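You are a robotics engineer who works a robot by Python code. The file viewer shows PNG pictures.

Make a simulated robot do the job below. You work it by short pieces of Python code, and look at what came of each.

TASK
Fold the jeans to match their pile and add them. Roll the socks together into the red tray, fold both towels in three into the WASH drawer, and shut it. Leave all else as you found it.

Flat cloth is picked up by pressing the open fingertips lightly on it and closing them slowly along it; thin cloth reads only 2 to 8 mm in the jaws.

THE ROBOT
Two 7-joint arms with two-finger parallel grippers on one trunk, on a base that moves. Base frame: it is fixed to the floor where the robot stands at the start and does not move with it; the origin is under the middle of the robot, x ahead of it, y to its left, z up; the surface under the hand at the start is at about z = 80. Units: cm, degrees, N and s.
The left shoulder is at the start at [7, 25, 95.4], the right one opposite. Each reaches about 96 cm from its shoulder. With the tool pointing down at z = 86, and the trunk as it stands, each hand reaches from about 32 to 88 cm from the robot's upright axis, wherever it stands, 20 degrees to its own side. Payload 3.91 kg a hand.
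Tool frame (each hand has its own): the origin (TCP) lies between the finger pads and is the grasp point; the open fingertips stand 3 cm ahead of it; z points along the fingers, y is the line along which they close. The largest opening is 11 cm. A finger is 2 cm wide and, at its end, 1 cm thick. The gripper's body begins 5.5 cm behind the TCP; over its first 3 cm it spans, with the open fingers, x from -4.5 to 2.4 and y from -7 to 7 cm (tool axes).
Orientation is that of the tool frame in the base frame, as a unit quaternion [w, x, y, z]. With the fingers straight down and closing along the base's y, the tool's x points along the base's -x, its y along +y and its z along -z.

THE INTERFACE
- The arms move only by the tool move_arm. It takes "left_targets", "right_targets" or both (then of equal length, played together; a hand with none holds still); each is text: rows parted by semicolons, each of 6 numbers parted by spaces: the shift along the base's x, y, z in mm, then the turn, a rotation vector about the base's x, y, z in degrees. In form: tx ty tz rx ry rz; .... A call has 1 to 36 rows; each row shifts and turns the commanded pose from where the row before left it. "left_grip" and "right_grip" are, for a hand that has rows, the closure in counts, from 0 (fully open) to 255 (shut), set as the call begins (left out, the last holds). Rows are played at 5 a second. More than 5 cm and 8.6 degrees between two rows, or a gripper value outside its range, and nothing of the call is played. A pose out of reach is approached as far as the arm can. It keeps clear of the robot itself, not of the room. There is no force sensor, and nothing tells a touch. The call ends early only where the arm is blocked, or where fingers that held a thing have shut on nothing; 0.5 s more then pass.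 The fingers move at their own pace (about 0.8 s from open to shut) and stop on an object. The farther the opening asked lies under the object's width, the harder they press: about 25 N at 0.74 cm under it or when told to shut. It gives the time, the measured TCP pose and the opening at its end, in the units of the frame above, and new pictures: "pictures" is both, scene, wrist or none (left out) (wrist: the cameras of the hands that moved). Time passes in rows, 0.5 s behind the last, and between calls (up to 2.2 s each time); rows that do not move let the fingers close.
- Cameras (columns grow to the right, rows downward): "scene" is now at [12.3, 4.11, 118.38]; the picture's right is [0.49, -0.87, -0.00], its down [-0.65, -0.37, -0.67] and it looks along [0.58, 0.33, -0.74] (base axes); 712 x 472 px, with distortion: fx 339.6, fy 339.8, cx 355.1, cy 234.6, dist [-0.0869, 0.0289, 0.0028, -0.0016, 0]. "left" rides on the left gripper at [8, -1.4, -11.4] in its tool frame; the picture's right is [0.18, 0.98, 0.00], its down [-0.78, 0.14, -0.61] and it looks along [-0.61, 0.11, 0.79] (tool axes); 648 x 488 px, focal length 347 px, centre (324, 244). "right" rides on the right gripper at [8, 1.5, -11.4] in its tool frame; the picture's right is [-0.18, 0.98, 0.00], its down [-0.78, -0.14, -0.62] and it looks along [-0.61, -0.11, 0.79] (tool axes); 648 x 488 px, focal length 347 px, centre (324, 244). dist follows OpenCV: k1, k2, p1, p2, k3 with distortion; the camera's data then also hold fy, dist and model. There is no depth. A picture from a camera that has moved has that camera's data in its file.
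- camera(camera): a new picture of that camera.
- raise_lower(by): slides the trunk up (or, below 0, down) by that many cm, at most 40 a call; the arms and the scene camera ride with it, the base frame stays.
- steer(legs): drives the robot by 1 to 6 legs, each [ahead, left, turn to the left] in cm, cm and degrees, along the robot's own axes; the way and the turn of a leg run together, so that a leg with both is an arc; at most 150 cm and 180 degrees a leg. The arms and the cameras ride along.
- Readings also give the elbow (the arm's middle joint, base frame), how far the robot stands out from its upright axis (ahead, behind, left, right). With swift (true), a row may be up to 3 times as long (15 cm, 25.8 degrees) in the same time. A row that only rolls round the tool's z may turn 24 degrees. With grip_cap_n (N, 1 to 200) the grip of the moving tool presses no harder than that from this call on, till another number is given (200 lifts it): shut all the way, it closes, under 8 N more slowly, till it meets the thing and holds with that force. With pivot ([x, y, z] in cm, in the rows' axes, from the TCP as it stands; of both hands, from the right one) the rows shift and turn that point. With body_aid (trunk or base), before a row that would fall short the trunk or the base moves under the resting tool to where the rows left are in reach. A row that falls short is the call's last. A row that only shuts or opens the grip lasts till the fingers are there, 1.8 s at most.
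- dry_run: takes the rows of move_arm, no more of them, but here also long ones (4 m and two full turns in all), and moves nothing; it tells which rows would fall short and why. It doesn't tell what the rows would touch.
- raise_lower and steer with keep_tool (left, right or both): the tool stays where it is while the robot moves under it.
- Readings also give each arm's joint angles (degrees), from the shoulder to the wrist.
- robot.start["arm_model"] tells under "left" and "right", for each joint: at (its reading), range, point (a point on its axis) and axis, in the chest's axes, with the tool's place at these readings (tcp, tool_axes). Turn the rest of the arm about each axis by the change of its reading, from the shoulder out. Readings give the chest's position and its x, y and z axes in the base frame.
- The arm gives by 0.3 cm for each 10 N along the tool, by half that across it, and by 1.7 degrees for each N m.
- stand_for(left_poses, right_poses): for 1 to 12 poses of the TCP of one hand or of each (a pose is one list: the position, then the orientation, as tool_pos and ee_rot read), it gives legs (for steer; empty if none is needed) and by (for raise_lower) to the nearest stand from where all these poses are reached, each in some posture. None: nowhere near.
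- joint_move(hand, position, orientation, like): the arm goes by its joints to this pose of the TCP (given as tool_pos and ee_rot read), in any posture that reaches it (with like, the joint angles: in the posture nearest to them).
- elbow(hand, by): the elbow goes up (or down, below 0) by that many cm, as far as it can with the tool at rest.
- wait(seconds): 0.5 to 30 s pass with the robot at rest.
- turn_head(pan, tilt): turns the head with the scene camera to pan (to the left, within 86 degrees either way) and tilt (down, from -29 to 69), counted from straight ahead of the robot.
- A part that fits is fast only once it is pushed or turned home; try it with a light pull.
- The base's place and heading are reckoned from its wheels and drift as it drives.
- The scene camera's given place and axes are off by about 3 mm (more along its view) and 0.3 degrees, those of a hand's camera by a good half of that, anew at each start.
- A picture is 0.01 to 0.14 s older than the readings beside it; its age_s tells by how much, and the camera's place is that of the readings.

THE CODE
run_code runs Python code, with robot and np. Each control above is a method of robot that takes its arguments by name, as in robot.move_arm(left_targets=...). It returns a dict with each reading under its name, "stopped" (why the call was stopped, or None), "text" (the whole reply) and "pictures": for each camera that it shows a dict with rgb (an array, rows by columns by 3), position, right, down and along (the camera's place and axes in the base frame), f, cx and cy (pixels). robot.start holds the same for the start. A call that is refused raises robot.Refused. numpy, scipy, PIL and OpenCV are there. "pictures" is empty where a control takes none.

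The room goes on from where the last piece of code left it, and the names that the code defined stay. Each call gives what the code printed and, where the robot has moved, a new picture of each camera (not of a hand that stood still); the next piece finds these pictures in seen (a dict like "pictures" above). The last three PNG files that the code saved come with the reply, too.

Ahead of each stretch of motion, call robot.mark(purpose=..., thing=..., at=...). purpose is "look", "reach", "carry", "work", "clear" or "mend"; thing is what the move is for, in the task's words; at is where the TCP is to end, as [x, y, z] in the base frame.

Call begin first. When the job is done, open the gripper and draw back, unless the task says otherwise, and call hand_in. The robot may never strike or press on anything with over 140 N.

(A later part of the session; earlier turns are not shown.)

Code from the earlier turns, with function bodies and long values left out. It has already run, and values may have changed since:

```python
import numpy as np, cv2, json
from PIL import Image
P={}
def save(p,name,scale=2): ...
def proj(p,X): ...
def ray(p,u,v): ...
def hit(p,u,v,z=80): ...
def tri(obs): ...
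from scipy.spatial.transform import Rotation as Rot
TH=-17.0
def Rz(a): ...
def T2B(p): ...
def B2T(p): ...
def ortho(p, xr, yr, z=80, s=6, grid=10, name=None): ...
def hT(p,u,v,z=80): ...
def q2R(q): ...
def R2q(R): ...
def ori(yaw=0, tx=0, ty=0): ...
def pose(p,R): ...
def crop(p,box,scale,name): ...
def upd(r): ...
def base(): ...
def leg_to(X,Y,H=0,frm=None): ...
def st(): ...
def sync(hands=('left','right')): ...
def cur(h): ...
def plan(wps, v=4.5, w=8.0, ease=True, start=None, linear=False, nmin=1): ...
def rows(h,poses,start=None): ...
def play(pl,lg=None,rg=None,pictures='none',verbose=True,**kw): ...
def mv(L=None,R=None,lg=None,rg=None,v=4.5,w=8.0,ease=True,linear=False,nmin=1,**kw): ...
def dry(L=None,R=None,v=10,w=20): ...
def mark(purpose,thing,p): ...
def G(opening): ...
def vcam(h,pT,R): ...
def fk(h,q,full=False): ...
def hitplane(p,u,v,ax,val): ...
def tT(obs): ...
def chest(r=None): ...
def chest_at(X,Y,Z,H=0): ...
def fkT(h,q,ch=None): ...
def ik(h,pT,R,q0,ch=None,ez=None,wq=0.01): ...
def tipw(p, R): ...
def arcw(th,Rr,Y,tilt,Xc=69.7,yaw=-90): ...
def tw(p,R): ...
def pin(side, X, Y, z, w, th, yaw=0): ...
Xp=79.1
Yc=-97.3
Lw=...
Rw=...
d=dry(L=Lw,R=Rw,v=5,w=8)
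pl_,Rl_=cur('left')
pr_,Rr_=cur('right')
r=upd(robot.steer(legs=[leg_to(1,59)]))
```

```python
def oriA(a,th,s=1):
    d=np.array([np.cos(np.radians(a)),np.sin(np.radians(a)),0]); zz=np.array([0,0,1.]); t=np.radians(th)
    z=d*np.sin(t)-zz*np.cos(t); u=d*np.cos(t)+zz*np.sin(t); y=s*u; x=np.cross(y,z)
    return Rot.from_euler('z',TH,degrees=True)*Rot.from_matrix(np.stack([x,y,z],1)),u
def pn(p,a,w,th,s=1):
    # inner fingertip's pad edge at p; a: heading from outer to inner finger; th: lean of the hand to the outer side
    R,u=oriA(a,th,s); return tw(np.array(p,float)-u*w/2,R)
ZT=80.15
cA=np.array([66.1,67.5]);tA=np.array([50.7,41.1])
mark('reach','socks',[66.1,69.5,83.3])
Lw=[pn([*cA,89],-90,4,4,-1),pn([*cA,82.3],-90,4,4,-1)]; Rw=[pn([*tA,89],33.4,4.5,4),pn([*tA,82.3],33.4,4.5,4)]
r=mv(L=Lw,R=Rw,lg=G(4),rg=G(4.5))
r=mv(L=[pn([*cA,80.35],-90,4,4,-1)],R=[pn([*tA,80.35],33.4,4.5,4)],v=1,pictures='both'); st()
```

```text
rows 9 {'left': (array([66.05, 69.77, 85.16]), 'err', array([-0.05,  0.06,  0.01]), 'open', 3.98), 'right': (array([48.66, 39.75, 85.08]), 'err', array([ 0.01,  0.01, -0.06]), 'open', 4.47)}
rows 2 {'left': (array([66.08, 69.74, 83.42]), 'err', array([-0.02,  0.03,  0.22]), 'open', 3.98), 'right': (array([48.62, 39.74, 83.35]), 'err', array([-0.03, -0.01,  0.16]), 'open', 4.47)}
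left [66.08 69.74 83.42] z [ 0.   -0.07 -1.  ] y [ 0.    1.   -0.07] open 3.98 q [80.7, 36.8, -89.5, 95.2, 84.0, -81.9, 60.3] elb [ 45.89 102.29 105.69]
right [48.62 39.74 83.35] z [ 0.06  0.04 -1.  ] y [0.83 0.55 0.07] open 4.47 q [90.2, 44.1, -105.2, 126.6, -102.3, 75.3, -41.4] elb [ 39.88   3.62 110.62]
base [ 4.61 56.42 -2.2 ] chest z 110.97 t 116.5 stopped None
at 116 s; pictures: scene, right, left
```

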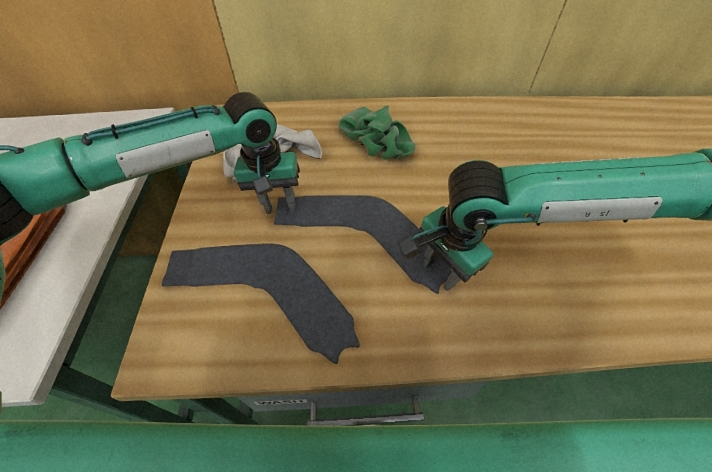

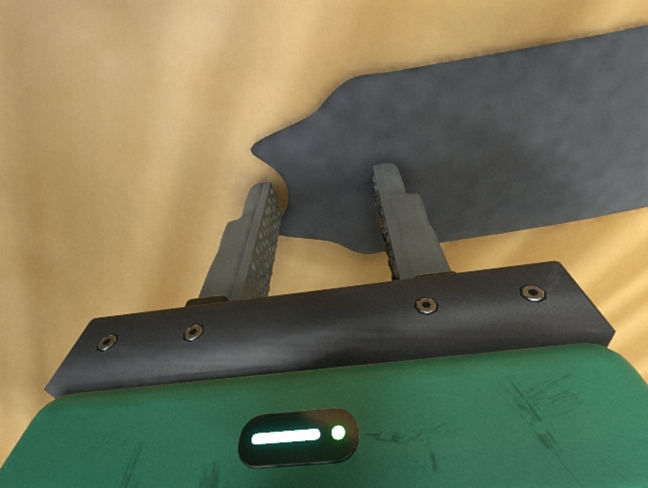

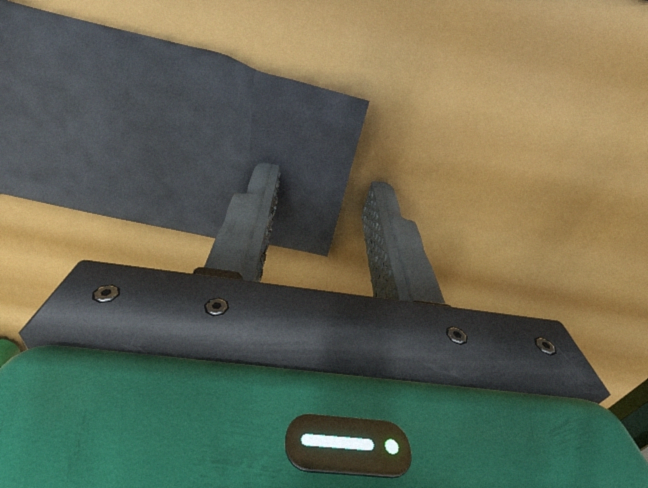

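```python
mark('work','pinch the sock',[66.1,68,83.3])
r=mv(L=[pn([*cA,80.3],-90,2.2,6,-1)],R=[pn([*tA,80.3],33.4,2.4,6)],lg=G(2.2),rg=G(2.4),ease=False)
r=mv(L=[pn([*cA,80.3],-90,0.4,9,-1)],R=[pn([*tA,80.3],33.4,0.4,9)],lg=255,rg=255,ease=False,nmin=2,pictures='wrist'); st()
```

```text
rows 1 {'left': (array([66.03, 69.22, 83.38]), 'err', array([-0.07,  0.31,  0.21]), 'open', 2.27), 'right': (array([49.44, 40.29, 83.3 ]), 'err', array([0.  , 0.02, 0.14]), 'open', 2.23)}
rows 2 {'left': (array([66.1 , 68.29, 83.36]), 'err', array([0.  , 0.12, 0.13]), 'open', 0.5), 'right': (array([50.17, 40.75, 83.26]), 'err', array([0.03, 0.02, 0.03]), 'open', 0.31)}
left [66.1  68.29 83.36] z [-0.   -0.15 -0.99] y [ 0.    0.99 -0.15] open 0.5 q [79.2, 36.7, -87.6, 95.0, 85.5, -79.1, 59.5] elb [ 45.8  102.28 104.8 ]
right [50.17 40.75 83.26] z [ 0.13  0.09 -0.99] y [0.82 0.55 0.16] open 0.31 q [89.1, 44.1, -104.4, 126.2, -106.7, 72.3, -40.6] elb [ 39.87   3.61 110.01]
base [ 4.61 56.42 -2.2 ] chest z 110.93 t 118.2 stopped None
at 118 s; pictures: scene, right, left
```

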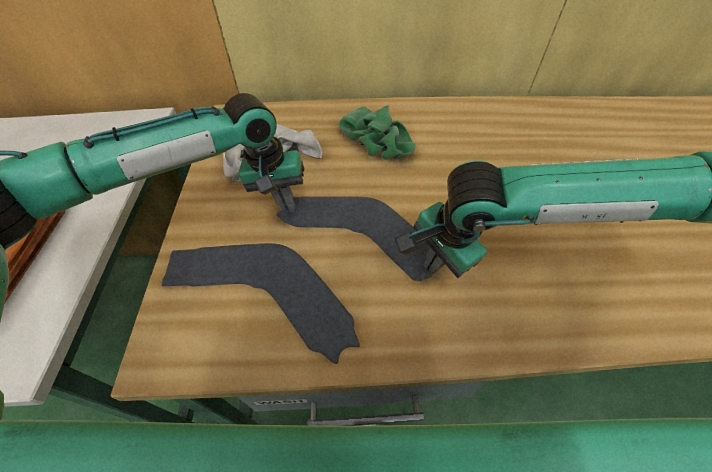

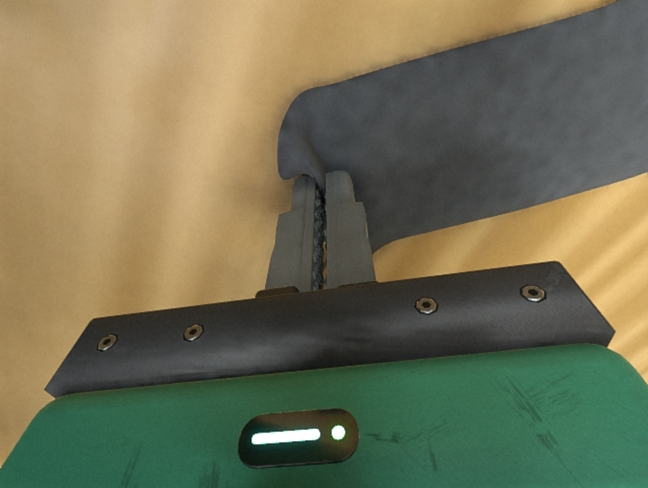

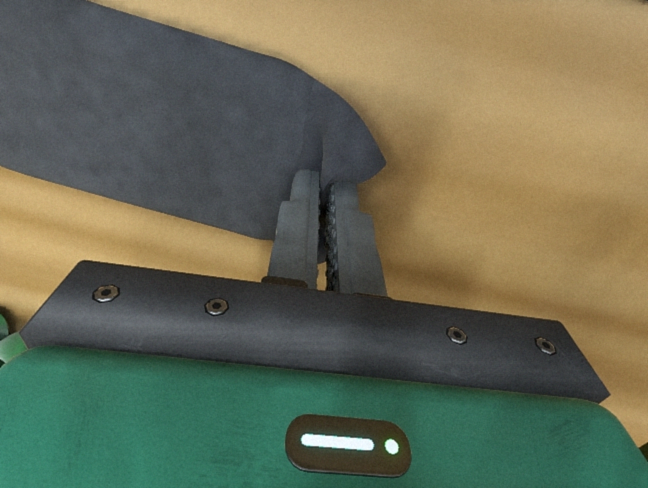

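```python
cB=np.array([52.6,86.9]);tB=np.array([39.1,59.35])
mark('carry','sock onto the other sock',[52.6,88,84.5])
prof=[(0.0,2.5),(0.18,8),(0.47,11.5),(0.72,9.5),(0.91,5.2),(1.0,1.6)]
Lw=[pn([*(cA+(cB-cA)*f),80.3+z],-90+2.7*f,0.4,9+16*f,-1) for f,z in prof]
Rw=[pn([*(tA+(tB-tA)*f),80.3+z],33.4+2.7*f,0.4,9+14*f) for f,z in prof]
d=dry(L=Lw,R=Rw,v=5,w=8)
if 'every row' in d['text']:
    r=mv(L=Lw,R=Rw,v=2.8,pictures='both'); st()
    ortho(r['pictures']['scene'],(25,80),(40,100),z=80.5,s=14,grid=5,name='a.png')
```

```text
dry n= 7 every row is in reach
rows 14 {'left': (array([52.46, 88.49, 84.5 ]), 'err', array([-0.07,  0.15, -0.03]), 'open', 0.47), 'right': (array([37.99, 58.62, 84.53]), 'err', array([-0.01,  0.07, -0.05]), 'open', 0.31)}
left [52.46 88.49 84.5 ] z [ 0.01 -0.42 -0.91] y [-0.04  0.91 -0.42] open 0.47 q [69.5, 77.9, -81.8, 117.6, 100.1, -64.8, 38.8] elb [ 23.44 119.37 107.79]
right [37.99 58.62 84.53] z [ 0.31  0.23 -0.92] y [0.74 0.55 0.39] open 0.31 q [87.2, 13.4, -106.0, 136.4, -127.5, 80.0, 0.2] elb [ 49.74  22.33 108.69]
base [ 4.61 56.42 -2.2 ] chest z 111.06 t 121.6 stopped None
at 122 s; pictures: scene, right, left, a.png
```

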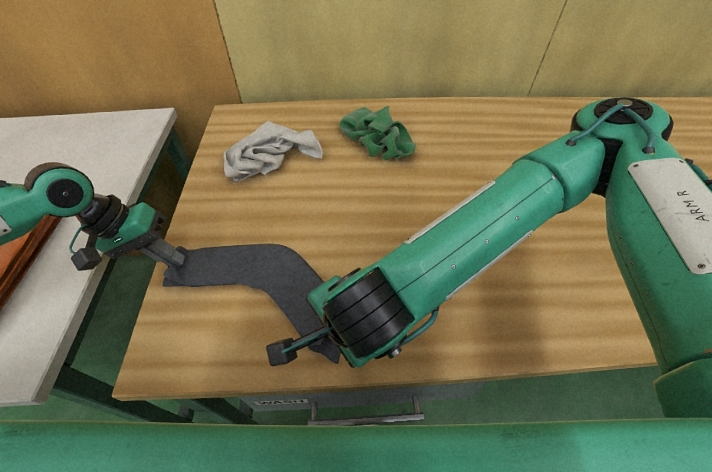

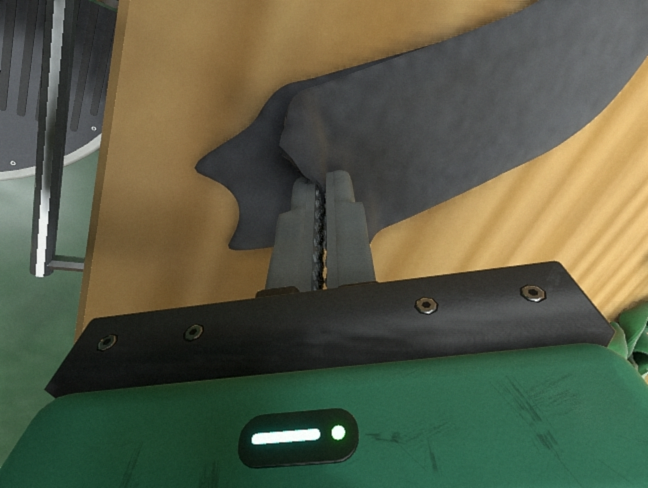

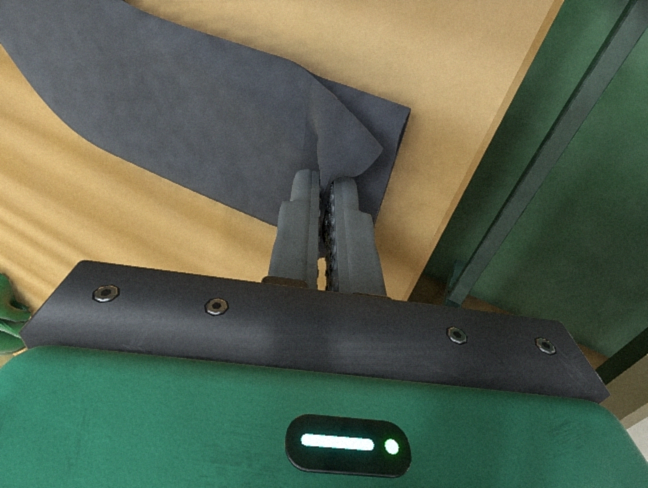

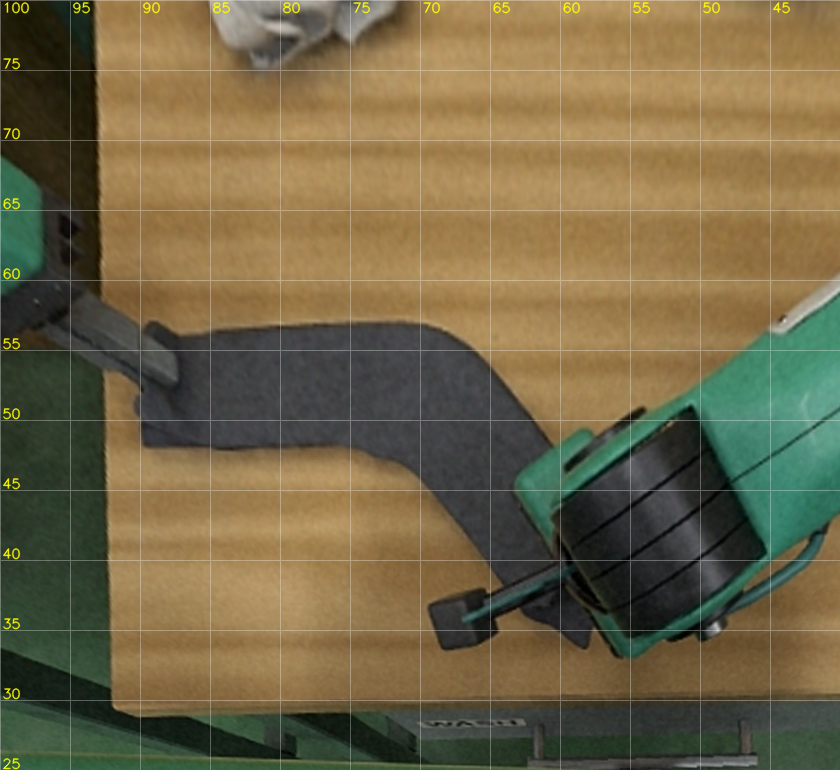

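```python
mark('clear','sock',[50,25,97])
pl_,_=cur('left');pr_,_=cur('right')
r=mv(L=[(pl_+[0,0.5,0.5],None)],R=[(pr_+[-.4,-.3,0.5],None)],lg=G(3),rg=G(3),nmin=2,ease=False)
aF=36.0; dF=np.array([np.cos(np.radians(aF)),np.sin(np.radians(aF))]); T0=np.array([35.9,57.05])
def F(s,z): return [*(T0+dF*s),z]
mark('reach','toes of both socks',F(1,88))
r=mv(L=[(pl_+[0,3,2.5],None),(pl_+[-2,-2,10],ori(-10,-10,0)),([45,72,95],ori(-35,0,0))],R=[(pr_+[-2,-1.5,2.5],None),(pr_+[0,-8,10],ori(-45,3,-5)),([48,28,97],ori(-20,5,0))],lg=G(4.5),pictures='both'); st()
ortho(r['pictures']['scene'],(25,80),(40,100),z=80.5,s=14,grid=5,name='a.png');
```

```text
rows 2 {'left': (array([52.46, 88.98, 84.97]), 'err', array([-0.08,  0.14, -0.06]), 'open', 3.07), 'right': (array([37.58, 58.35, 85.04]), 'err', array([-0.02,  0.1 , -0.04]), 'open', 3.01)}
rows 10 {'left': (array([45.02, 72.08, 95.02]), 'err', array([0.02, 0.08, 0.02]), 'open', 4.47), 'right': (array([48.06, 28.01, 96.93]), 'err', array([ 0.06,  0.01, -0.07]), 'open', 3.01)}
left [45.02 72.08 95.02] z [-0.  0. -1.] y [0.58 0.82 0.  ] open 4.47 q [86.6, 48.5, -80.3, 134.4, 93.3, -96.8, 52.8] elb [ 41.31 108.74 109.81]
right [48.06 28.01 96.93] z [ 0.    0.09 -1.  ] y [0.34 0.94 0.08] open 3.01 q [99.5, 65.0, -92.2, 127.8, -80.7, 88.1, -98.9] elb [ 27.98  -4.95 114.1 ]
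base [ 4.61 56.42 -2.2 ] chest z 111.05 t 126.1 stopped None
at 126 s; pictures: scene, right, left, a.png
```

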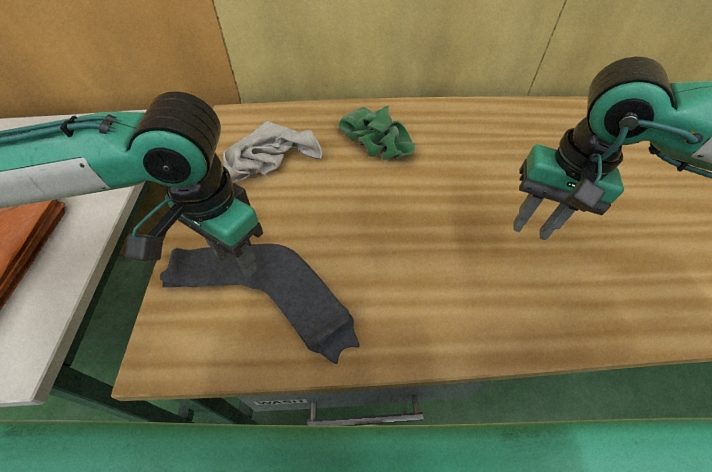

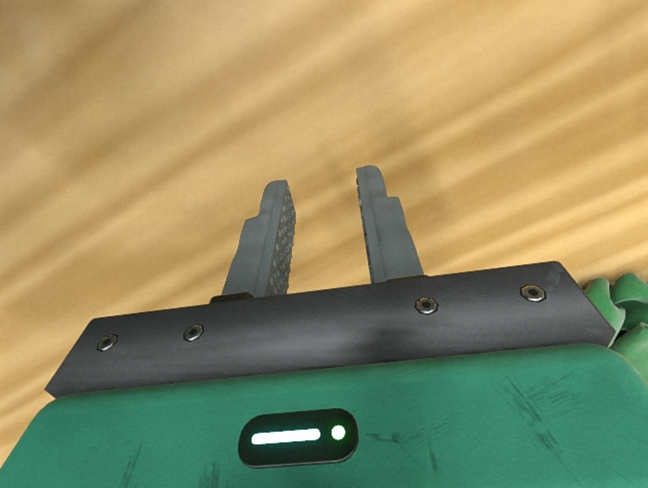

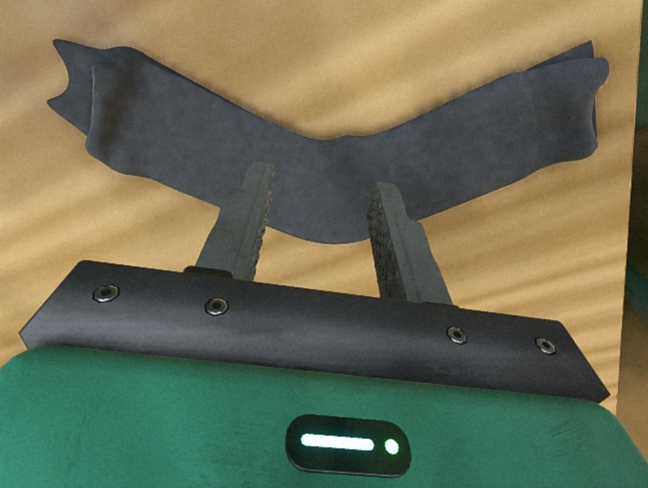

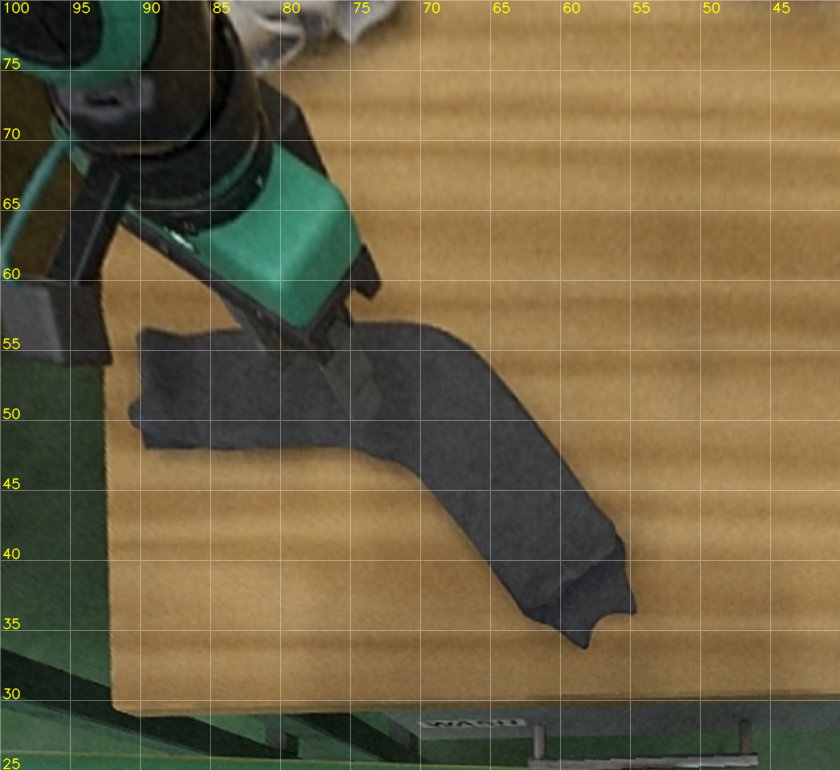

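```python
def hv(a): return np.array([np.cos(np.radians(a)),np.sin(np.radians(a))])
p0=T0+dF*4.6
d=dry(L=[pn([*p0,85],aF,5.3,6),pn([*p0,80.7],aF,5.3,6),pn([*p0,80.9],aF,1,20),pn([*(p0+dF*2),84],aF,1,-15),pn([*(p0+dF*5),82.4],aF,1,-55)],v=5,w=8)
if 'every row' in d['text']:
    mark('reach','toes of both socks',[*(p0-dF*2.6),83.4])
    r=mv(L=[pn([*p0,86],aF,5.3,6),pn([*p0,82.5],aF,5.3,6)],lg=G(5.3))
    r=mv(L=[pn([*p0,80.65],aF,5.3,6)],v=1)
    mark('work','roll the socks',[*(p0+dF*7),84.5])
    r=mv(L=[pn([*p0,80.65],aF,3,10)],lg=G(3),ease=False)
    r=mv(L=[pn([*p0,80.7],aF,1,18)],lg=255,ease=False,nmin=2,pictures='both'); st()
```

```text
dry n= 16 every row is in reach
rows 7 {'left': (array([37.22, 58.09, 85.24]), 'err', array([-0.01,  0.07,  0.03]), 'open', 5.27)}
rows 2 {'left': (array([37.26, 58.11, 83.54]), 'err', array([0.02, 0.09, 0.18]), 'open', 5.25)}
rows 1 {'left': (array([37.88, 58.6 , 83.6 ]), 'err', array([-0.12,  0.02,  0.26]), 'open', 3.12)}
rows 2 {'left': (array([38.39, 59.01, 83.42]), 'err', array([-0.09,  0.08,  0.02]), 'open', 0.5)}
left [38.39 59.01 83.42] z [ 0.25  0.18 -0.95] y [0.77 0.56 0.31] open 0.5 q [83.8, 14.1, -103.6, 133.5, 68.3, -100.2, 68.6] elb [ 51.63  87.65 106.4 ]
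right [48.06 27.97 96.93] z [ 0.    0.09 -1.  ] y [0.34 0.94 0.08] open 3.01 q [99.5, 65.0, -92.2, 127.9, -80.8, 88.0, -98.8] elb [ 27.96  -4.93 114.09]
base [ 4.6  56.43 -2.2 ] chest z 111.08 t 131.5 stopped None
at 131 s; pictures: scene, left
```

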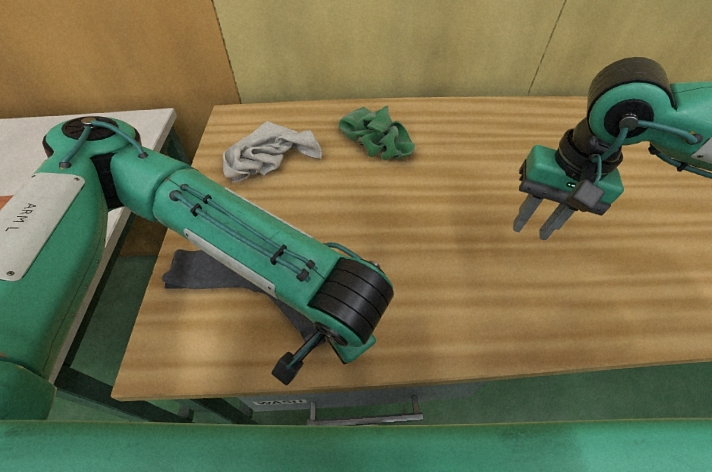

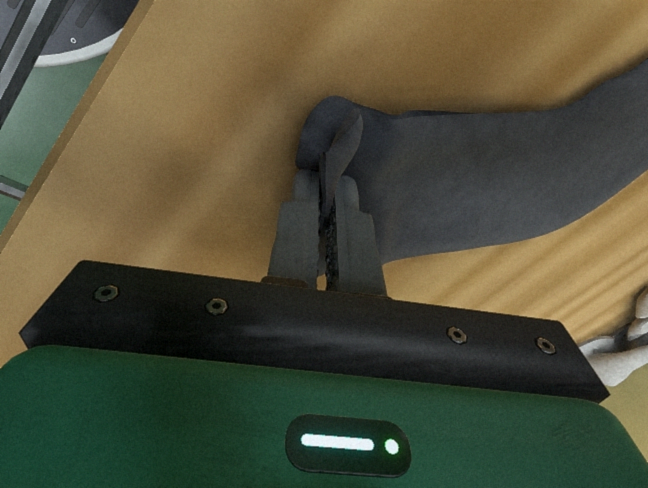

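```python
def gain(p,name,box=None,scale=2,g=0.6,rot=False):
    im=(255*(p['rgb']/255.)**g).astype(np.uint8)
    if box: im=im[box[1]:box[3],box[0]:box[2]]
    if rot: im=im[::-1,::-1]
    Image.fromarray(im).resize((im.shape[1]*scale,im.shape[0]*scale),Image.BICUBIC).save(name)
r=mv(L=[pn([*(p0+dF*0.6),82.8],aF,.5,2),pn([*(p0+dF*2.3),84],aF,.5,-22),pn([*(p0+dF*4.2),83.5],aF,.5,-42),pn([*(p0+dF*5.2),82.3],aF,.5,-55)],pictures='both'); st()
gain(r['pictures']['left'],'a.png',(100,0,560,300),3)
```

```text
rows 11 {'left': (array([45.72, 64.32, 84.17]), 'err', array([ 0.02,  0.15, -0.06]), 'open', 0.48)}
left [45.72 64.32 84.17] z [-0.67 -0.48 -0.57] y [ 0.46  0.33 -0.82] open 0.48 q [63.0, 43.3, -80.0, 107.2, 123.8, -79.7, 3.8] elb [ 40.55 106.09  97.7 ]
right [48.04 28.04 96.93] z [ 0.    0.09 -1.  ] y [0.34 0.94 0.08] open 3.01 q [99.4, 65.1, -92.2, 127.9, -80.9, 87.9, -98.8] elb [ 27.97  -4.96 114.2 ]
base [ 4.6  56.43 -2.2 ] chest z 111.17 t 134.0 stopped None
at 134 s; pictures: scene, left, a.png
```

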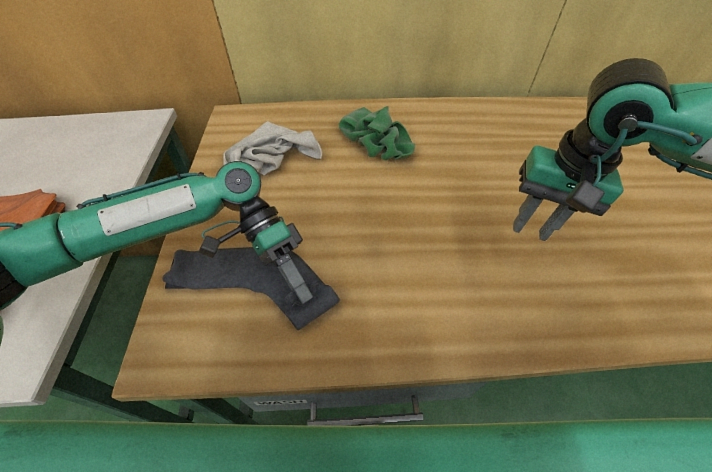

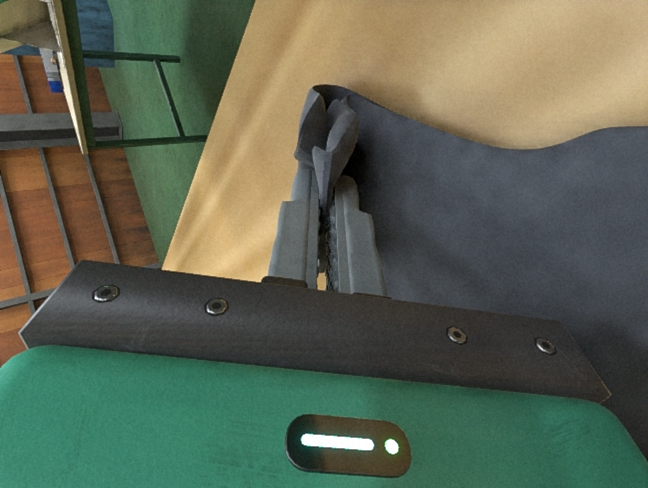

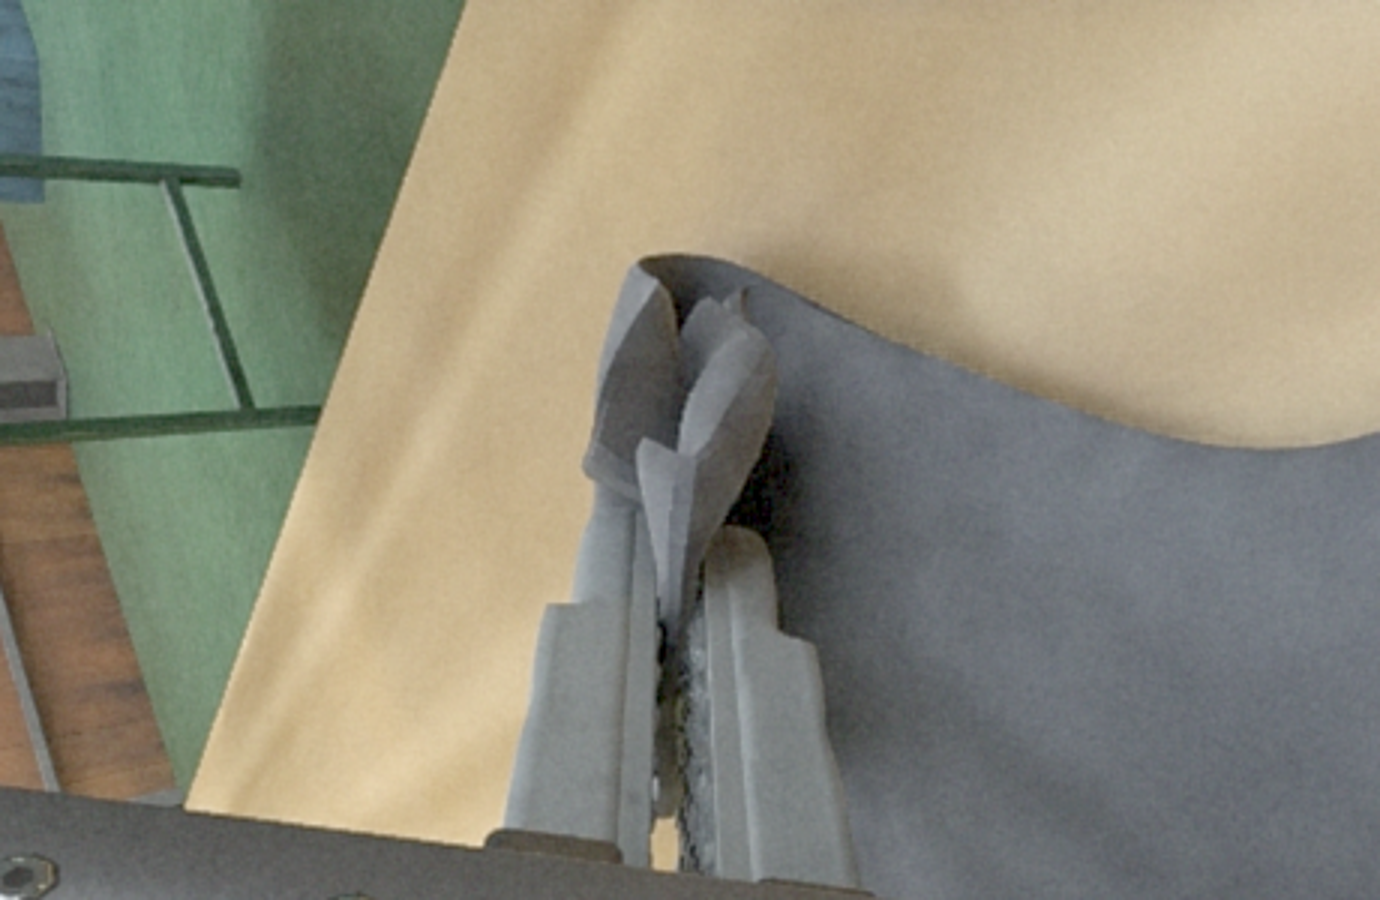

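```python
def release_fwd(p,a,w0,z,hover,ah,w1,lean=-55):
    d=hv(a); wo=w0+1.6
    mv(L=[pn([*p,z],a,wo,lean)],lg=G(wo),ease=False,verbose=False)
    return mv(L=[pn([*(p+d*3.2),z+1.2],a,wo,lean+3),pn([*(p+d*3.5),z+5],a,wo,lean+25),pn(hover,ah,w1,12)],pictures='both')
r=release_fwd(p0+dF*5.2,aF,.5,82.3,F(9,88),aF,3.6); st()
gain(r['pictures']['left'],'a.png',(100,0,560,300),3)
im=ortho(r['pictures']['left'],(32,60),(52,80),z=81,s=28,grid=5); Image.fromarray((255*(im/255.)**.6).astype(np.uint8)).save('b.png')
```

```text
rows 10 {'left': (array([41.19, 61.1 , 90.55]), 'err', array([-0.06,  0.17, -0.01]), 'open', 2.08)}
left [41.19 61.1  90.55] z [ 0.17  0.12 -0.98] y [0.79 0.58 0.21] open 2.08 q [90.1, 23.1, -93.6, 134.5, 81.1, -97.7, 59.2] elb [ 50.42  93.62 111.12]
right [48.04 27.99 96.92] z [ 0.    0.09 -1.  ] y [0.34 0.94 0.08] open 3.01 q [99.5, 65.0, -92.2, 127.9, -80.7, 88.1, -98.8] elb [ 27.95  -4.95 114.11]
base [ 4.6  56.43 -2.2 ] chest z 111.06 t 137.3 stopped None
at 137 s; pictures: scene, left, a.png, b.png
```

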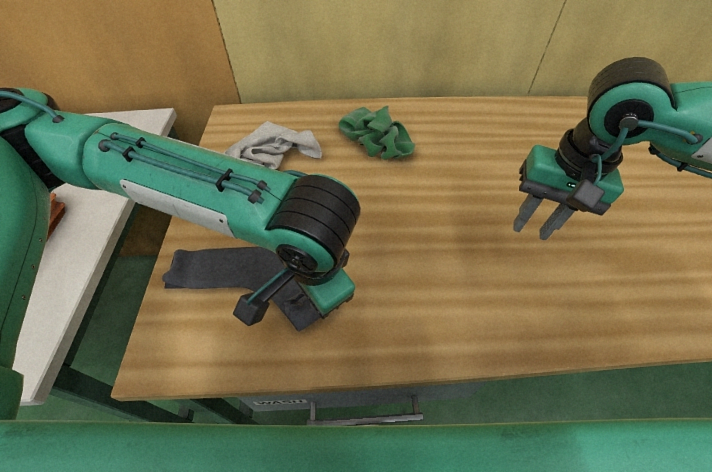

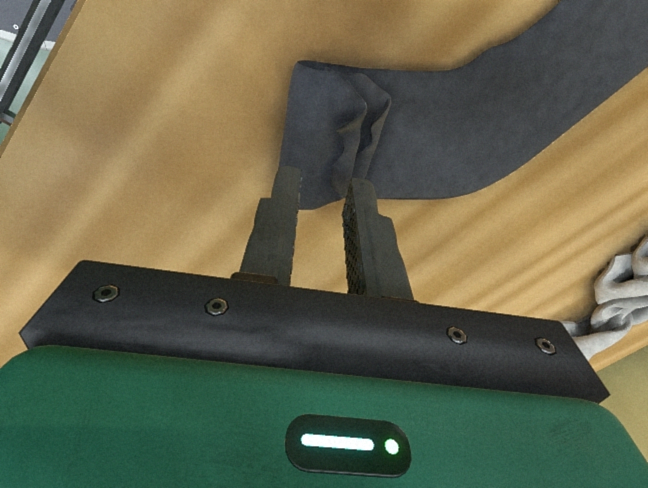

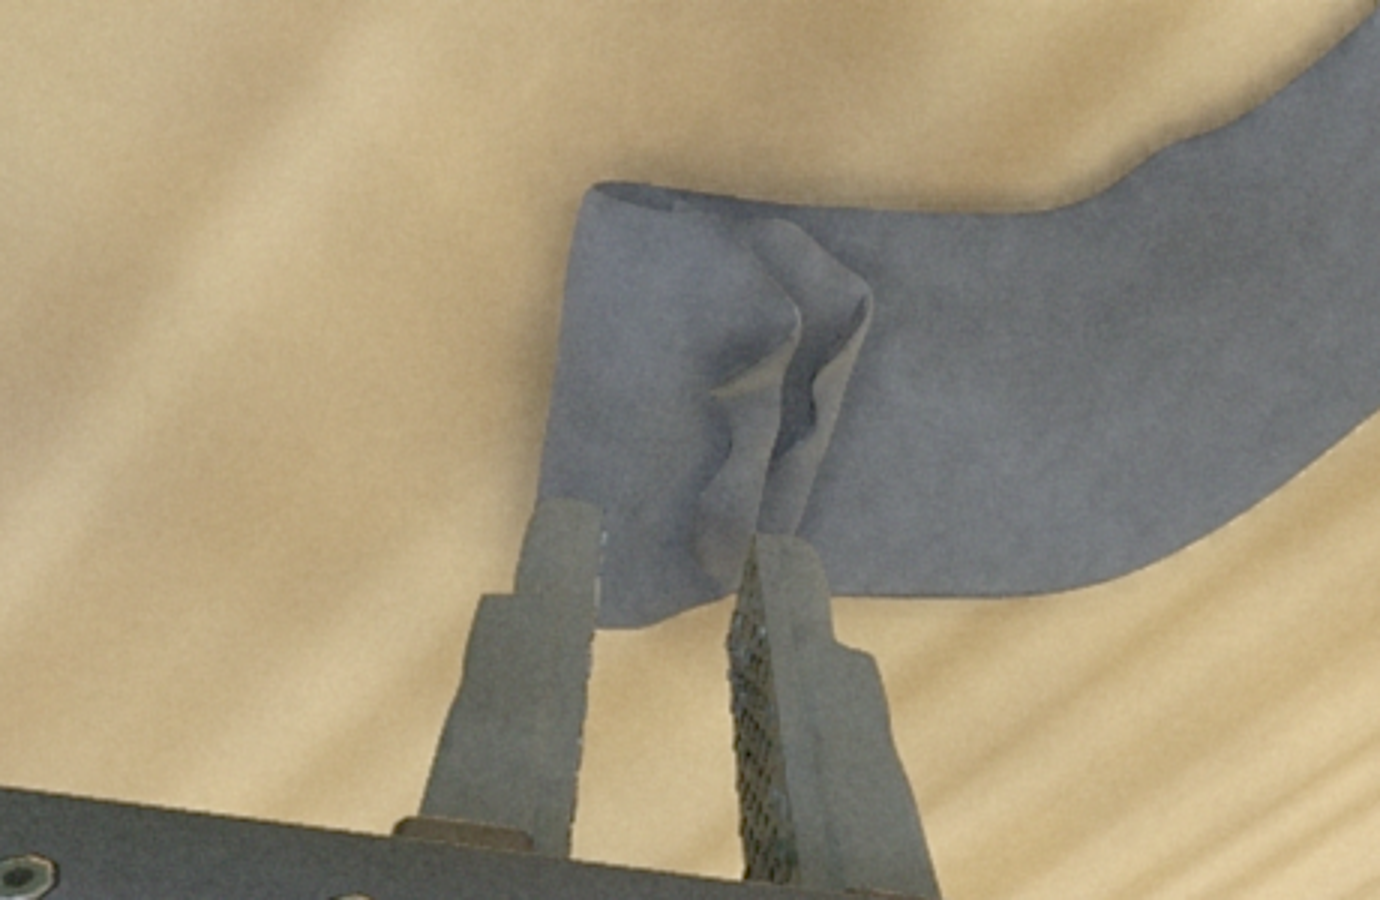

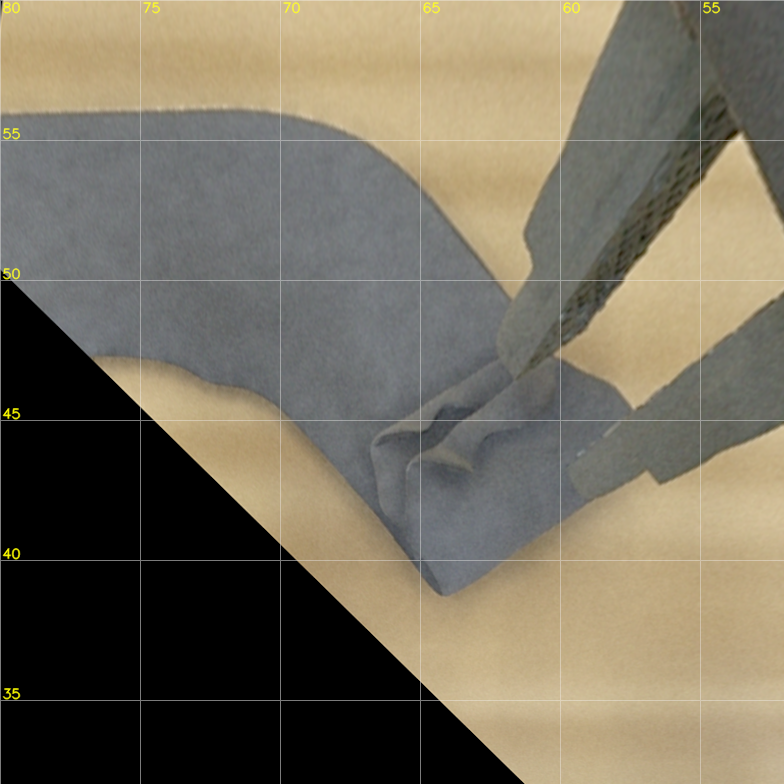

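```python
def flip(rear,a,depth,hc,phi,delta,zend,wend=1.0,look=True):
    rear=np.array(rear,float); d=hv(a); w=depth+0.8; p=rear+d*depth
    th0=np.degrees(np.arcsin(hc/(w+1))); zp=ZT+hc-0.12
    mv(L=[pn([*p,zp+2.5],a,w,th0)],lg=G(w),verbose=False)
    mv(L=[pn([*p,zp],a,w,th0)],v=1.2)
    wm=(w+wend)/2; mv(L=[pn([*p,zp],a,wm,np.degrees(np.arcsin(hc/(wm+1)))+1)],lg=G(wm),ease=False)
    th1=min(33,np.degrees(np.arcsin(hc/(wend+1)))+2)
    r=mv(L=[pn([*p,zp+.05],a,wend,th1)],lg=255,ease=False,nmin=2)
    wg=r['left_opening']
    if wg<0.25: print('empty'); return r,None
    e=hv(phi); a2=2*phi-a; H=delta*0.5+1.0
    pe=p+e*delta
    r=mv(L=[pn([*(p+e*delta*.12),zp+H*.62],a+(a2-a)*.1,wg,th1-18),pn([*(p+e*delta*.45),zp+H+.3],a+(a2-a)*.45,wg,-18),pn([*(p+e*delta*.8),max(zp+H*.85,zend+1)],a+(a2-a)*.8,wg,-41),pn([*pe,zend],a2,wg,-55)],pictures='both' if look else 'none')
    return r,(pe,a2,wg,zend)
mark('work','roll the socks',[50,67.5,84.5])
r,end=flip([41.6,60.3],35.5,2.8,0.65,41,6.3,82.5)
gain(r['pictures']['left'],'a.png',(100,0,560,300),3)
```

```text
rows 4 {'left': (array([42.  , 60.72, 83.77]), 'err', array([-0.08,  0.08,  0.37]), 'open', 3.59)}
rows 1 {'left': (array([42.38, 60.99, 83.74]), 'err', array([-0.06,  0.09,  0.38]), 'open', 2.29)}
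rows 2 {'left': (array([42.6 , 61.16, 83.68]), 'err', array([-0.02,  0.13,  0.33]), 'open', 0.64)}
rows 11 {'left': (array([50.19, 67.82, 84.57]), 'err', array([-0.  ,  0.11,  0.09]), 'open', 0.57)}
at 145 s; pictures: scene, left, a.png
```

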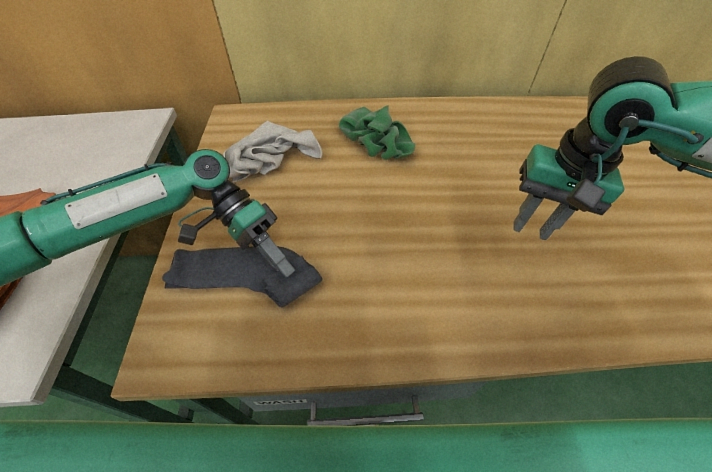

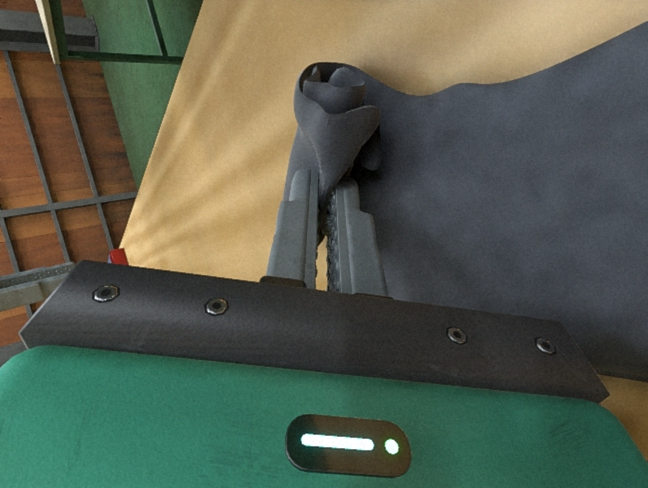

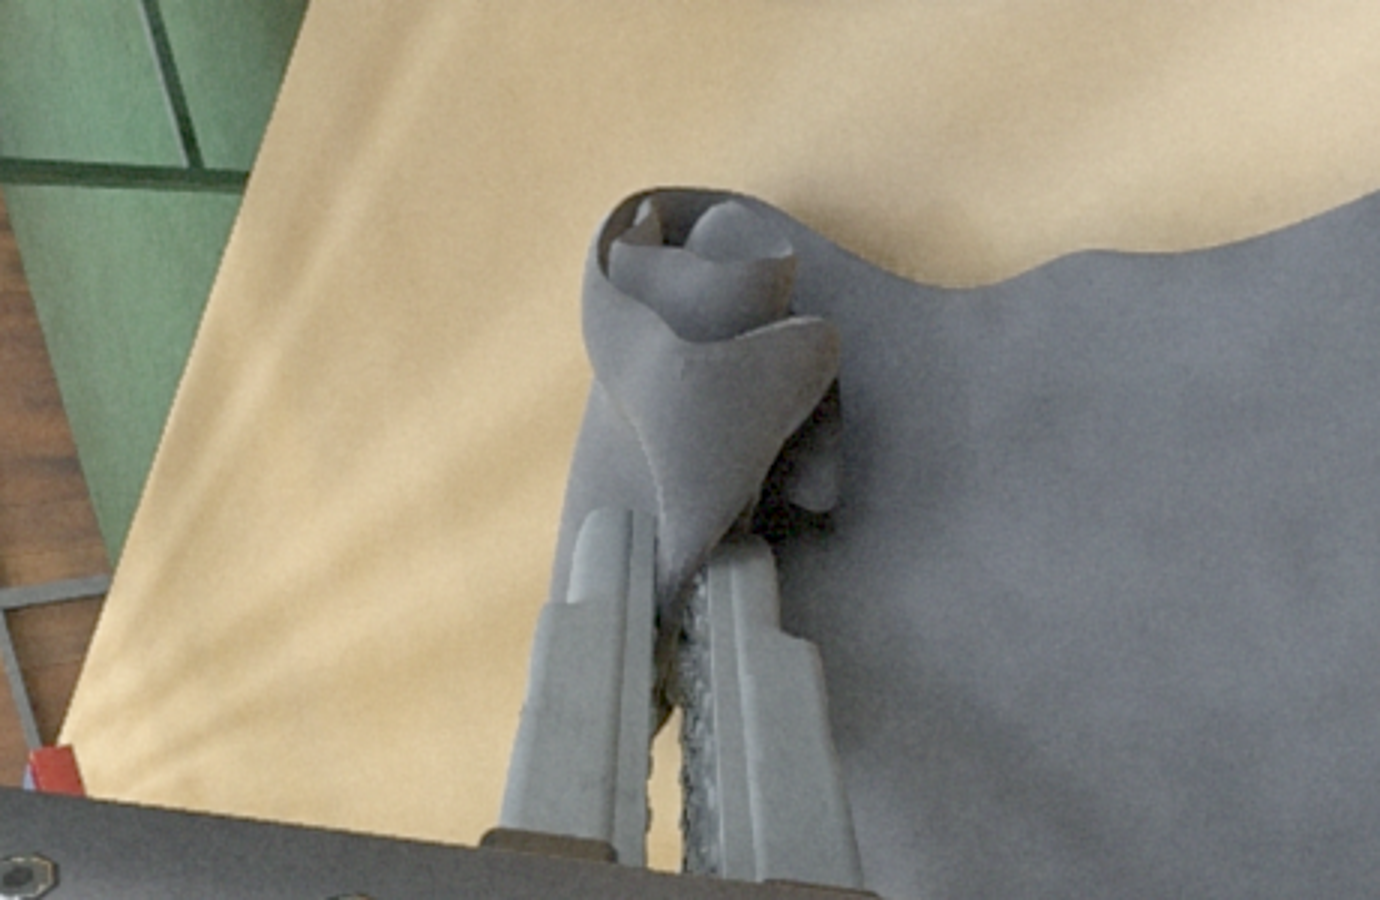

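```python
def show(r,xr,yr,z):
    gain(r['pictures']['left'],'a.png',(150,0,560,280),3)
    im=ortho(r['pictures']['left'],xr,yr,z=z,s=28,grid=5); Image.fromarray((255*(im/255.)**.6).astype(np.uint8)).save('b.png')
pe,a2,wg,ze=end
r=release_fwd(pe,a2,wg,ze,[48.5,66.5,89],a2+4,3.6); st()
show(r,(36,62),(55,83),81.5)
```

```text
rows 10 {'left': (array([47.  , 64.74, 91.61]), 'err', array([0.01, 0.08, 0.05]), 'open', 2.27)}
left [47.   64.74 91.61] z [ 0.13  0.16 -0.98] y [0.62 0.75 0.21] open 2.27 q [92.5, 30.7, -93.7, 128.6, 83.9, -97.1, 60.0] elb [ 48.39  98.56 112.4 ]
right [48.04 28.   96.93] z [ 0.    0.09 -1.  ] y [0.34 0.94 0.08] open 3.01 q [99.6, 65.0, -92.1, 127.9, -80.6, 88.1, -98.8] elb [ 27.95  -4.92 114.01]
base [ 4.6  56.43 -2.2 ] chest z 110.99 t 150.9 stopped None
at 151 s; pictures: scene, left, a.png, b.png
```

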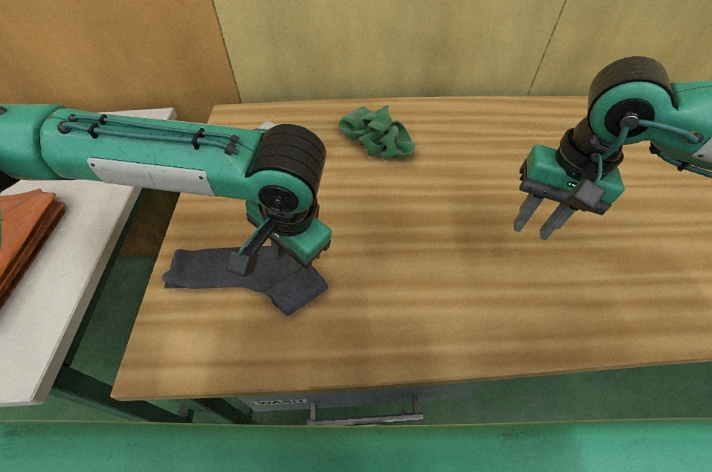

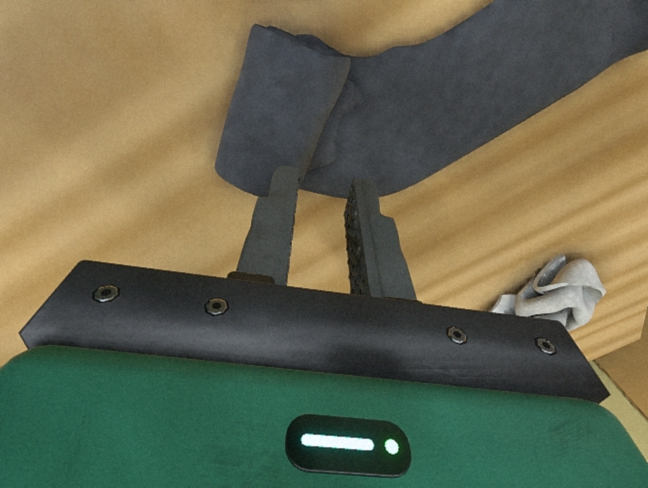

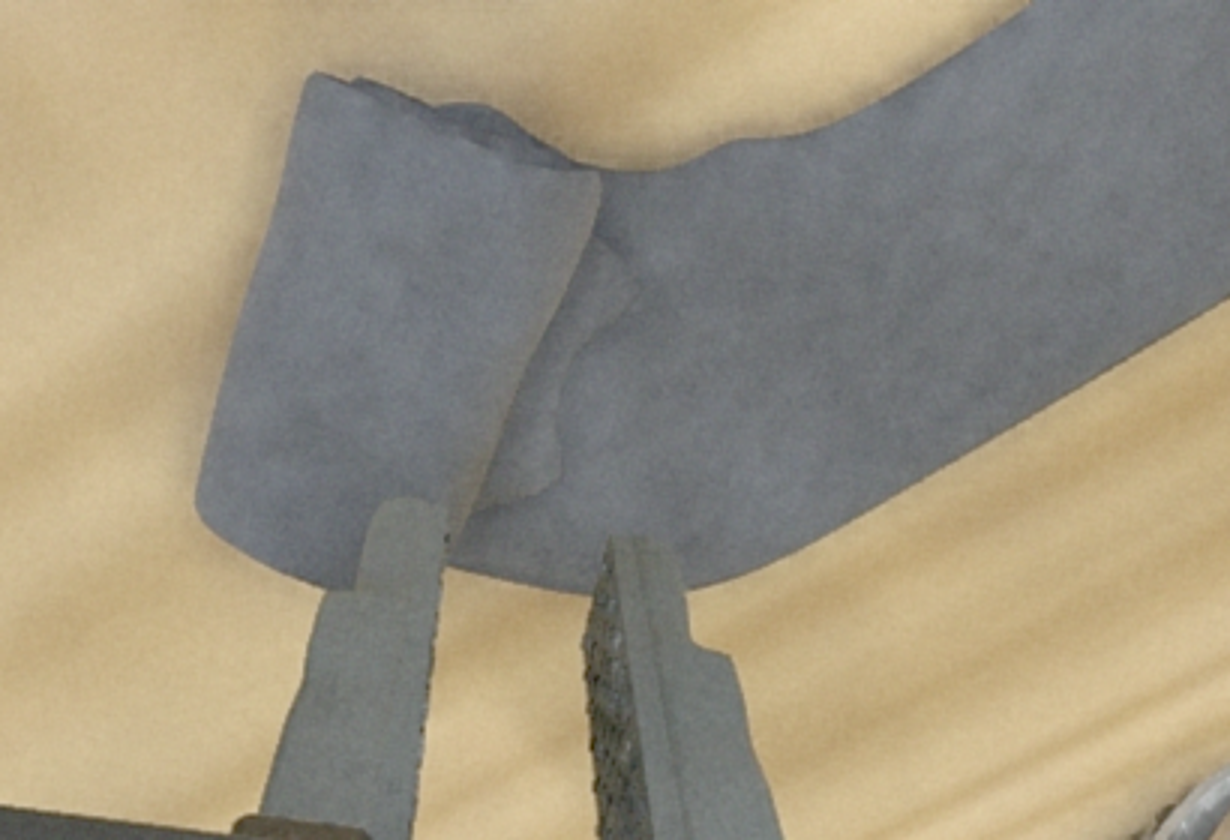

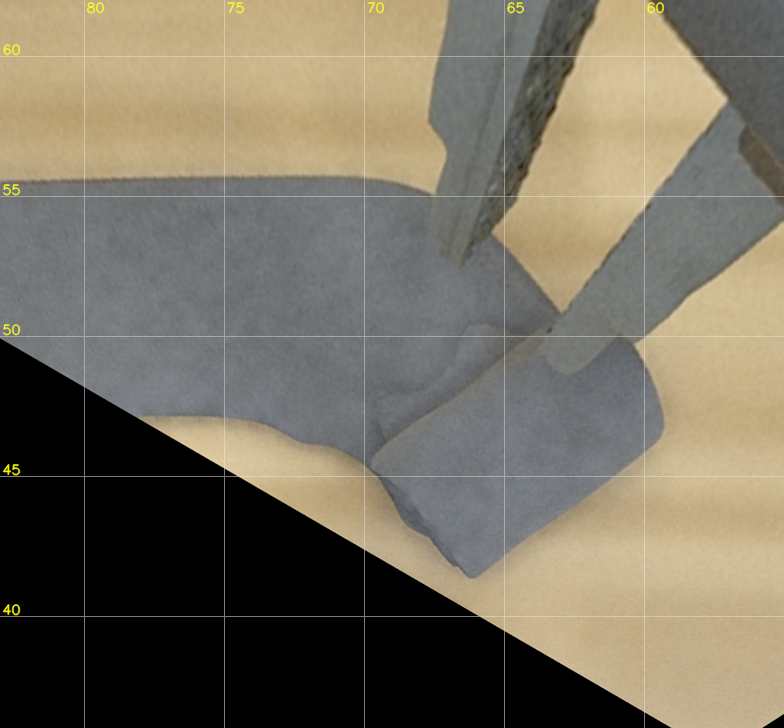

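```python
def flip(rear,a,depth,hc,phi,delta,zend,H,wend=1.0,look=True):
    rear=np.array(rear,float); d=hv(a); w=depth+0.8; p=rear+d*depth
    th0=np.degrees(np.arcsin(hc/(w+1))); zp=ZT+hc
    mv(L=[pn([*p,zp+2.5],a,w,th0),pn([*p,zp],a,w,th0)],lg=G(w),v=2.2)
    wm=(w+wend)/2; mv(L=[pn([*p,zp],a,wm,np.degrees(np.arcsin(hc/(wm+1)))+1)],lg=G(wm),ease=False)
    th1=min(33,np.degrees(np.arcsin(min(1,hc/(wend+1))))+2)
    r=mv(L=[pn([*p,zp+.05],a,wend,th1)],lg=255,ease=False,nmin=2)
    wg=r['left_opening']
    if wg<0.25: print('empty'); return r,None
    e=hv(phi); a2=2*phi-a; pe=p+e*delta
    r=mv(L=[pn([*(p+e*delta*.1),zp+H*.6],a+(a2-a)*.1,wg,th1-17),pn([*(p+e*delta*.4),zp+H],a+(a2-a)*.45,wg,-20),pn([*(p+e*delta*.7),max(zp+H*.88,zend+1)],a+(a2-a)*.8,wg,-44),pn([*pe,zend],a2,wg,-55)],pictures='both' if look else 'none')
    return r,(pe,a2,wg,zend)
mark('work','roll the socks',[51,74,85])
r,end=flip([43.9,62.8],37,2.8,0.85,57,8.3,82.7,5.2,wend=0.9)
gain(r['pictures']['left'],'a.png',(100,0,560,300),3)
```

```text
rows 6 {'left': (array([44.17, 63.09, 83.86]), 'err', array([-0.11,  0.01,  0.24]), 'open', 3.6)}
rows 1 {'left': (array([44.52, 63.31, 83.79]), 'err', array([-0.08, -0.02,  0.22]), 'open', 2.22)}
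rows 2 {'left': (array([44.57, 63.36, 83.58]), 'err', array([-0.1 , -0.02,  0.11]), 'open', 0.63)}
rows 13 {'left': (array([51.1 , 73.85, 84.71]), 'err', array([-0.07,  0.18,  0.03]), 'open', 0.5)}
at 158 s; pictures: scene, left, a.png
```

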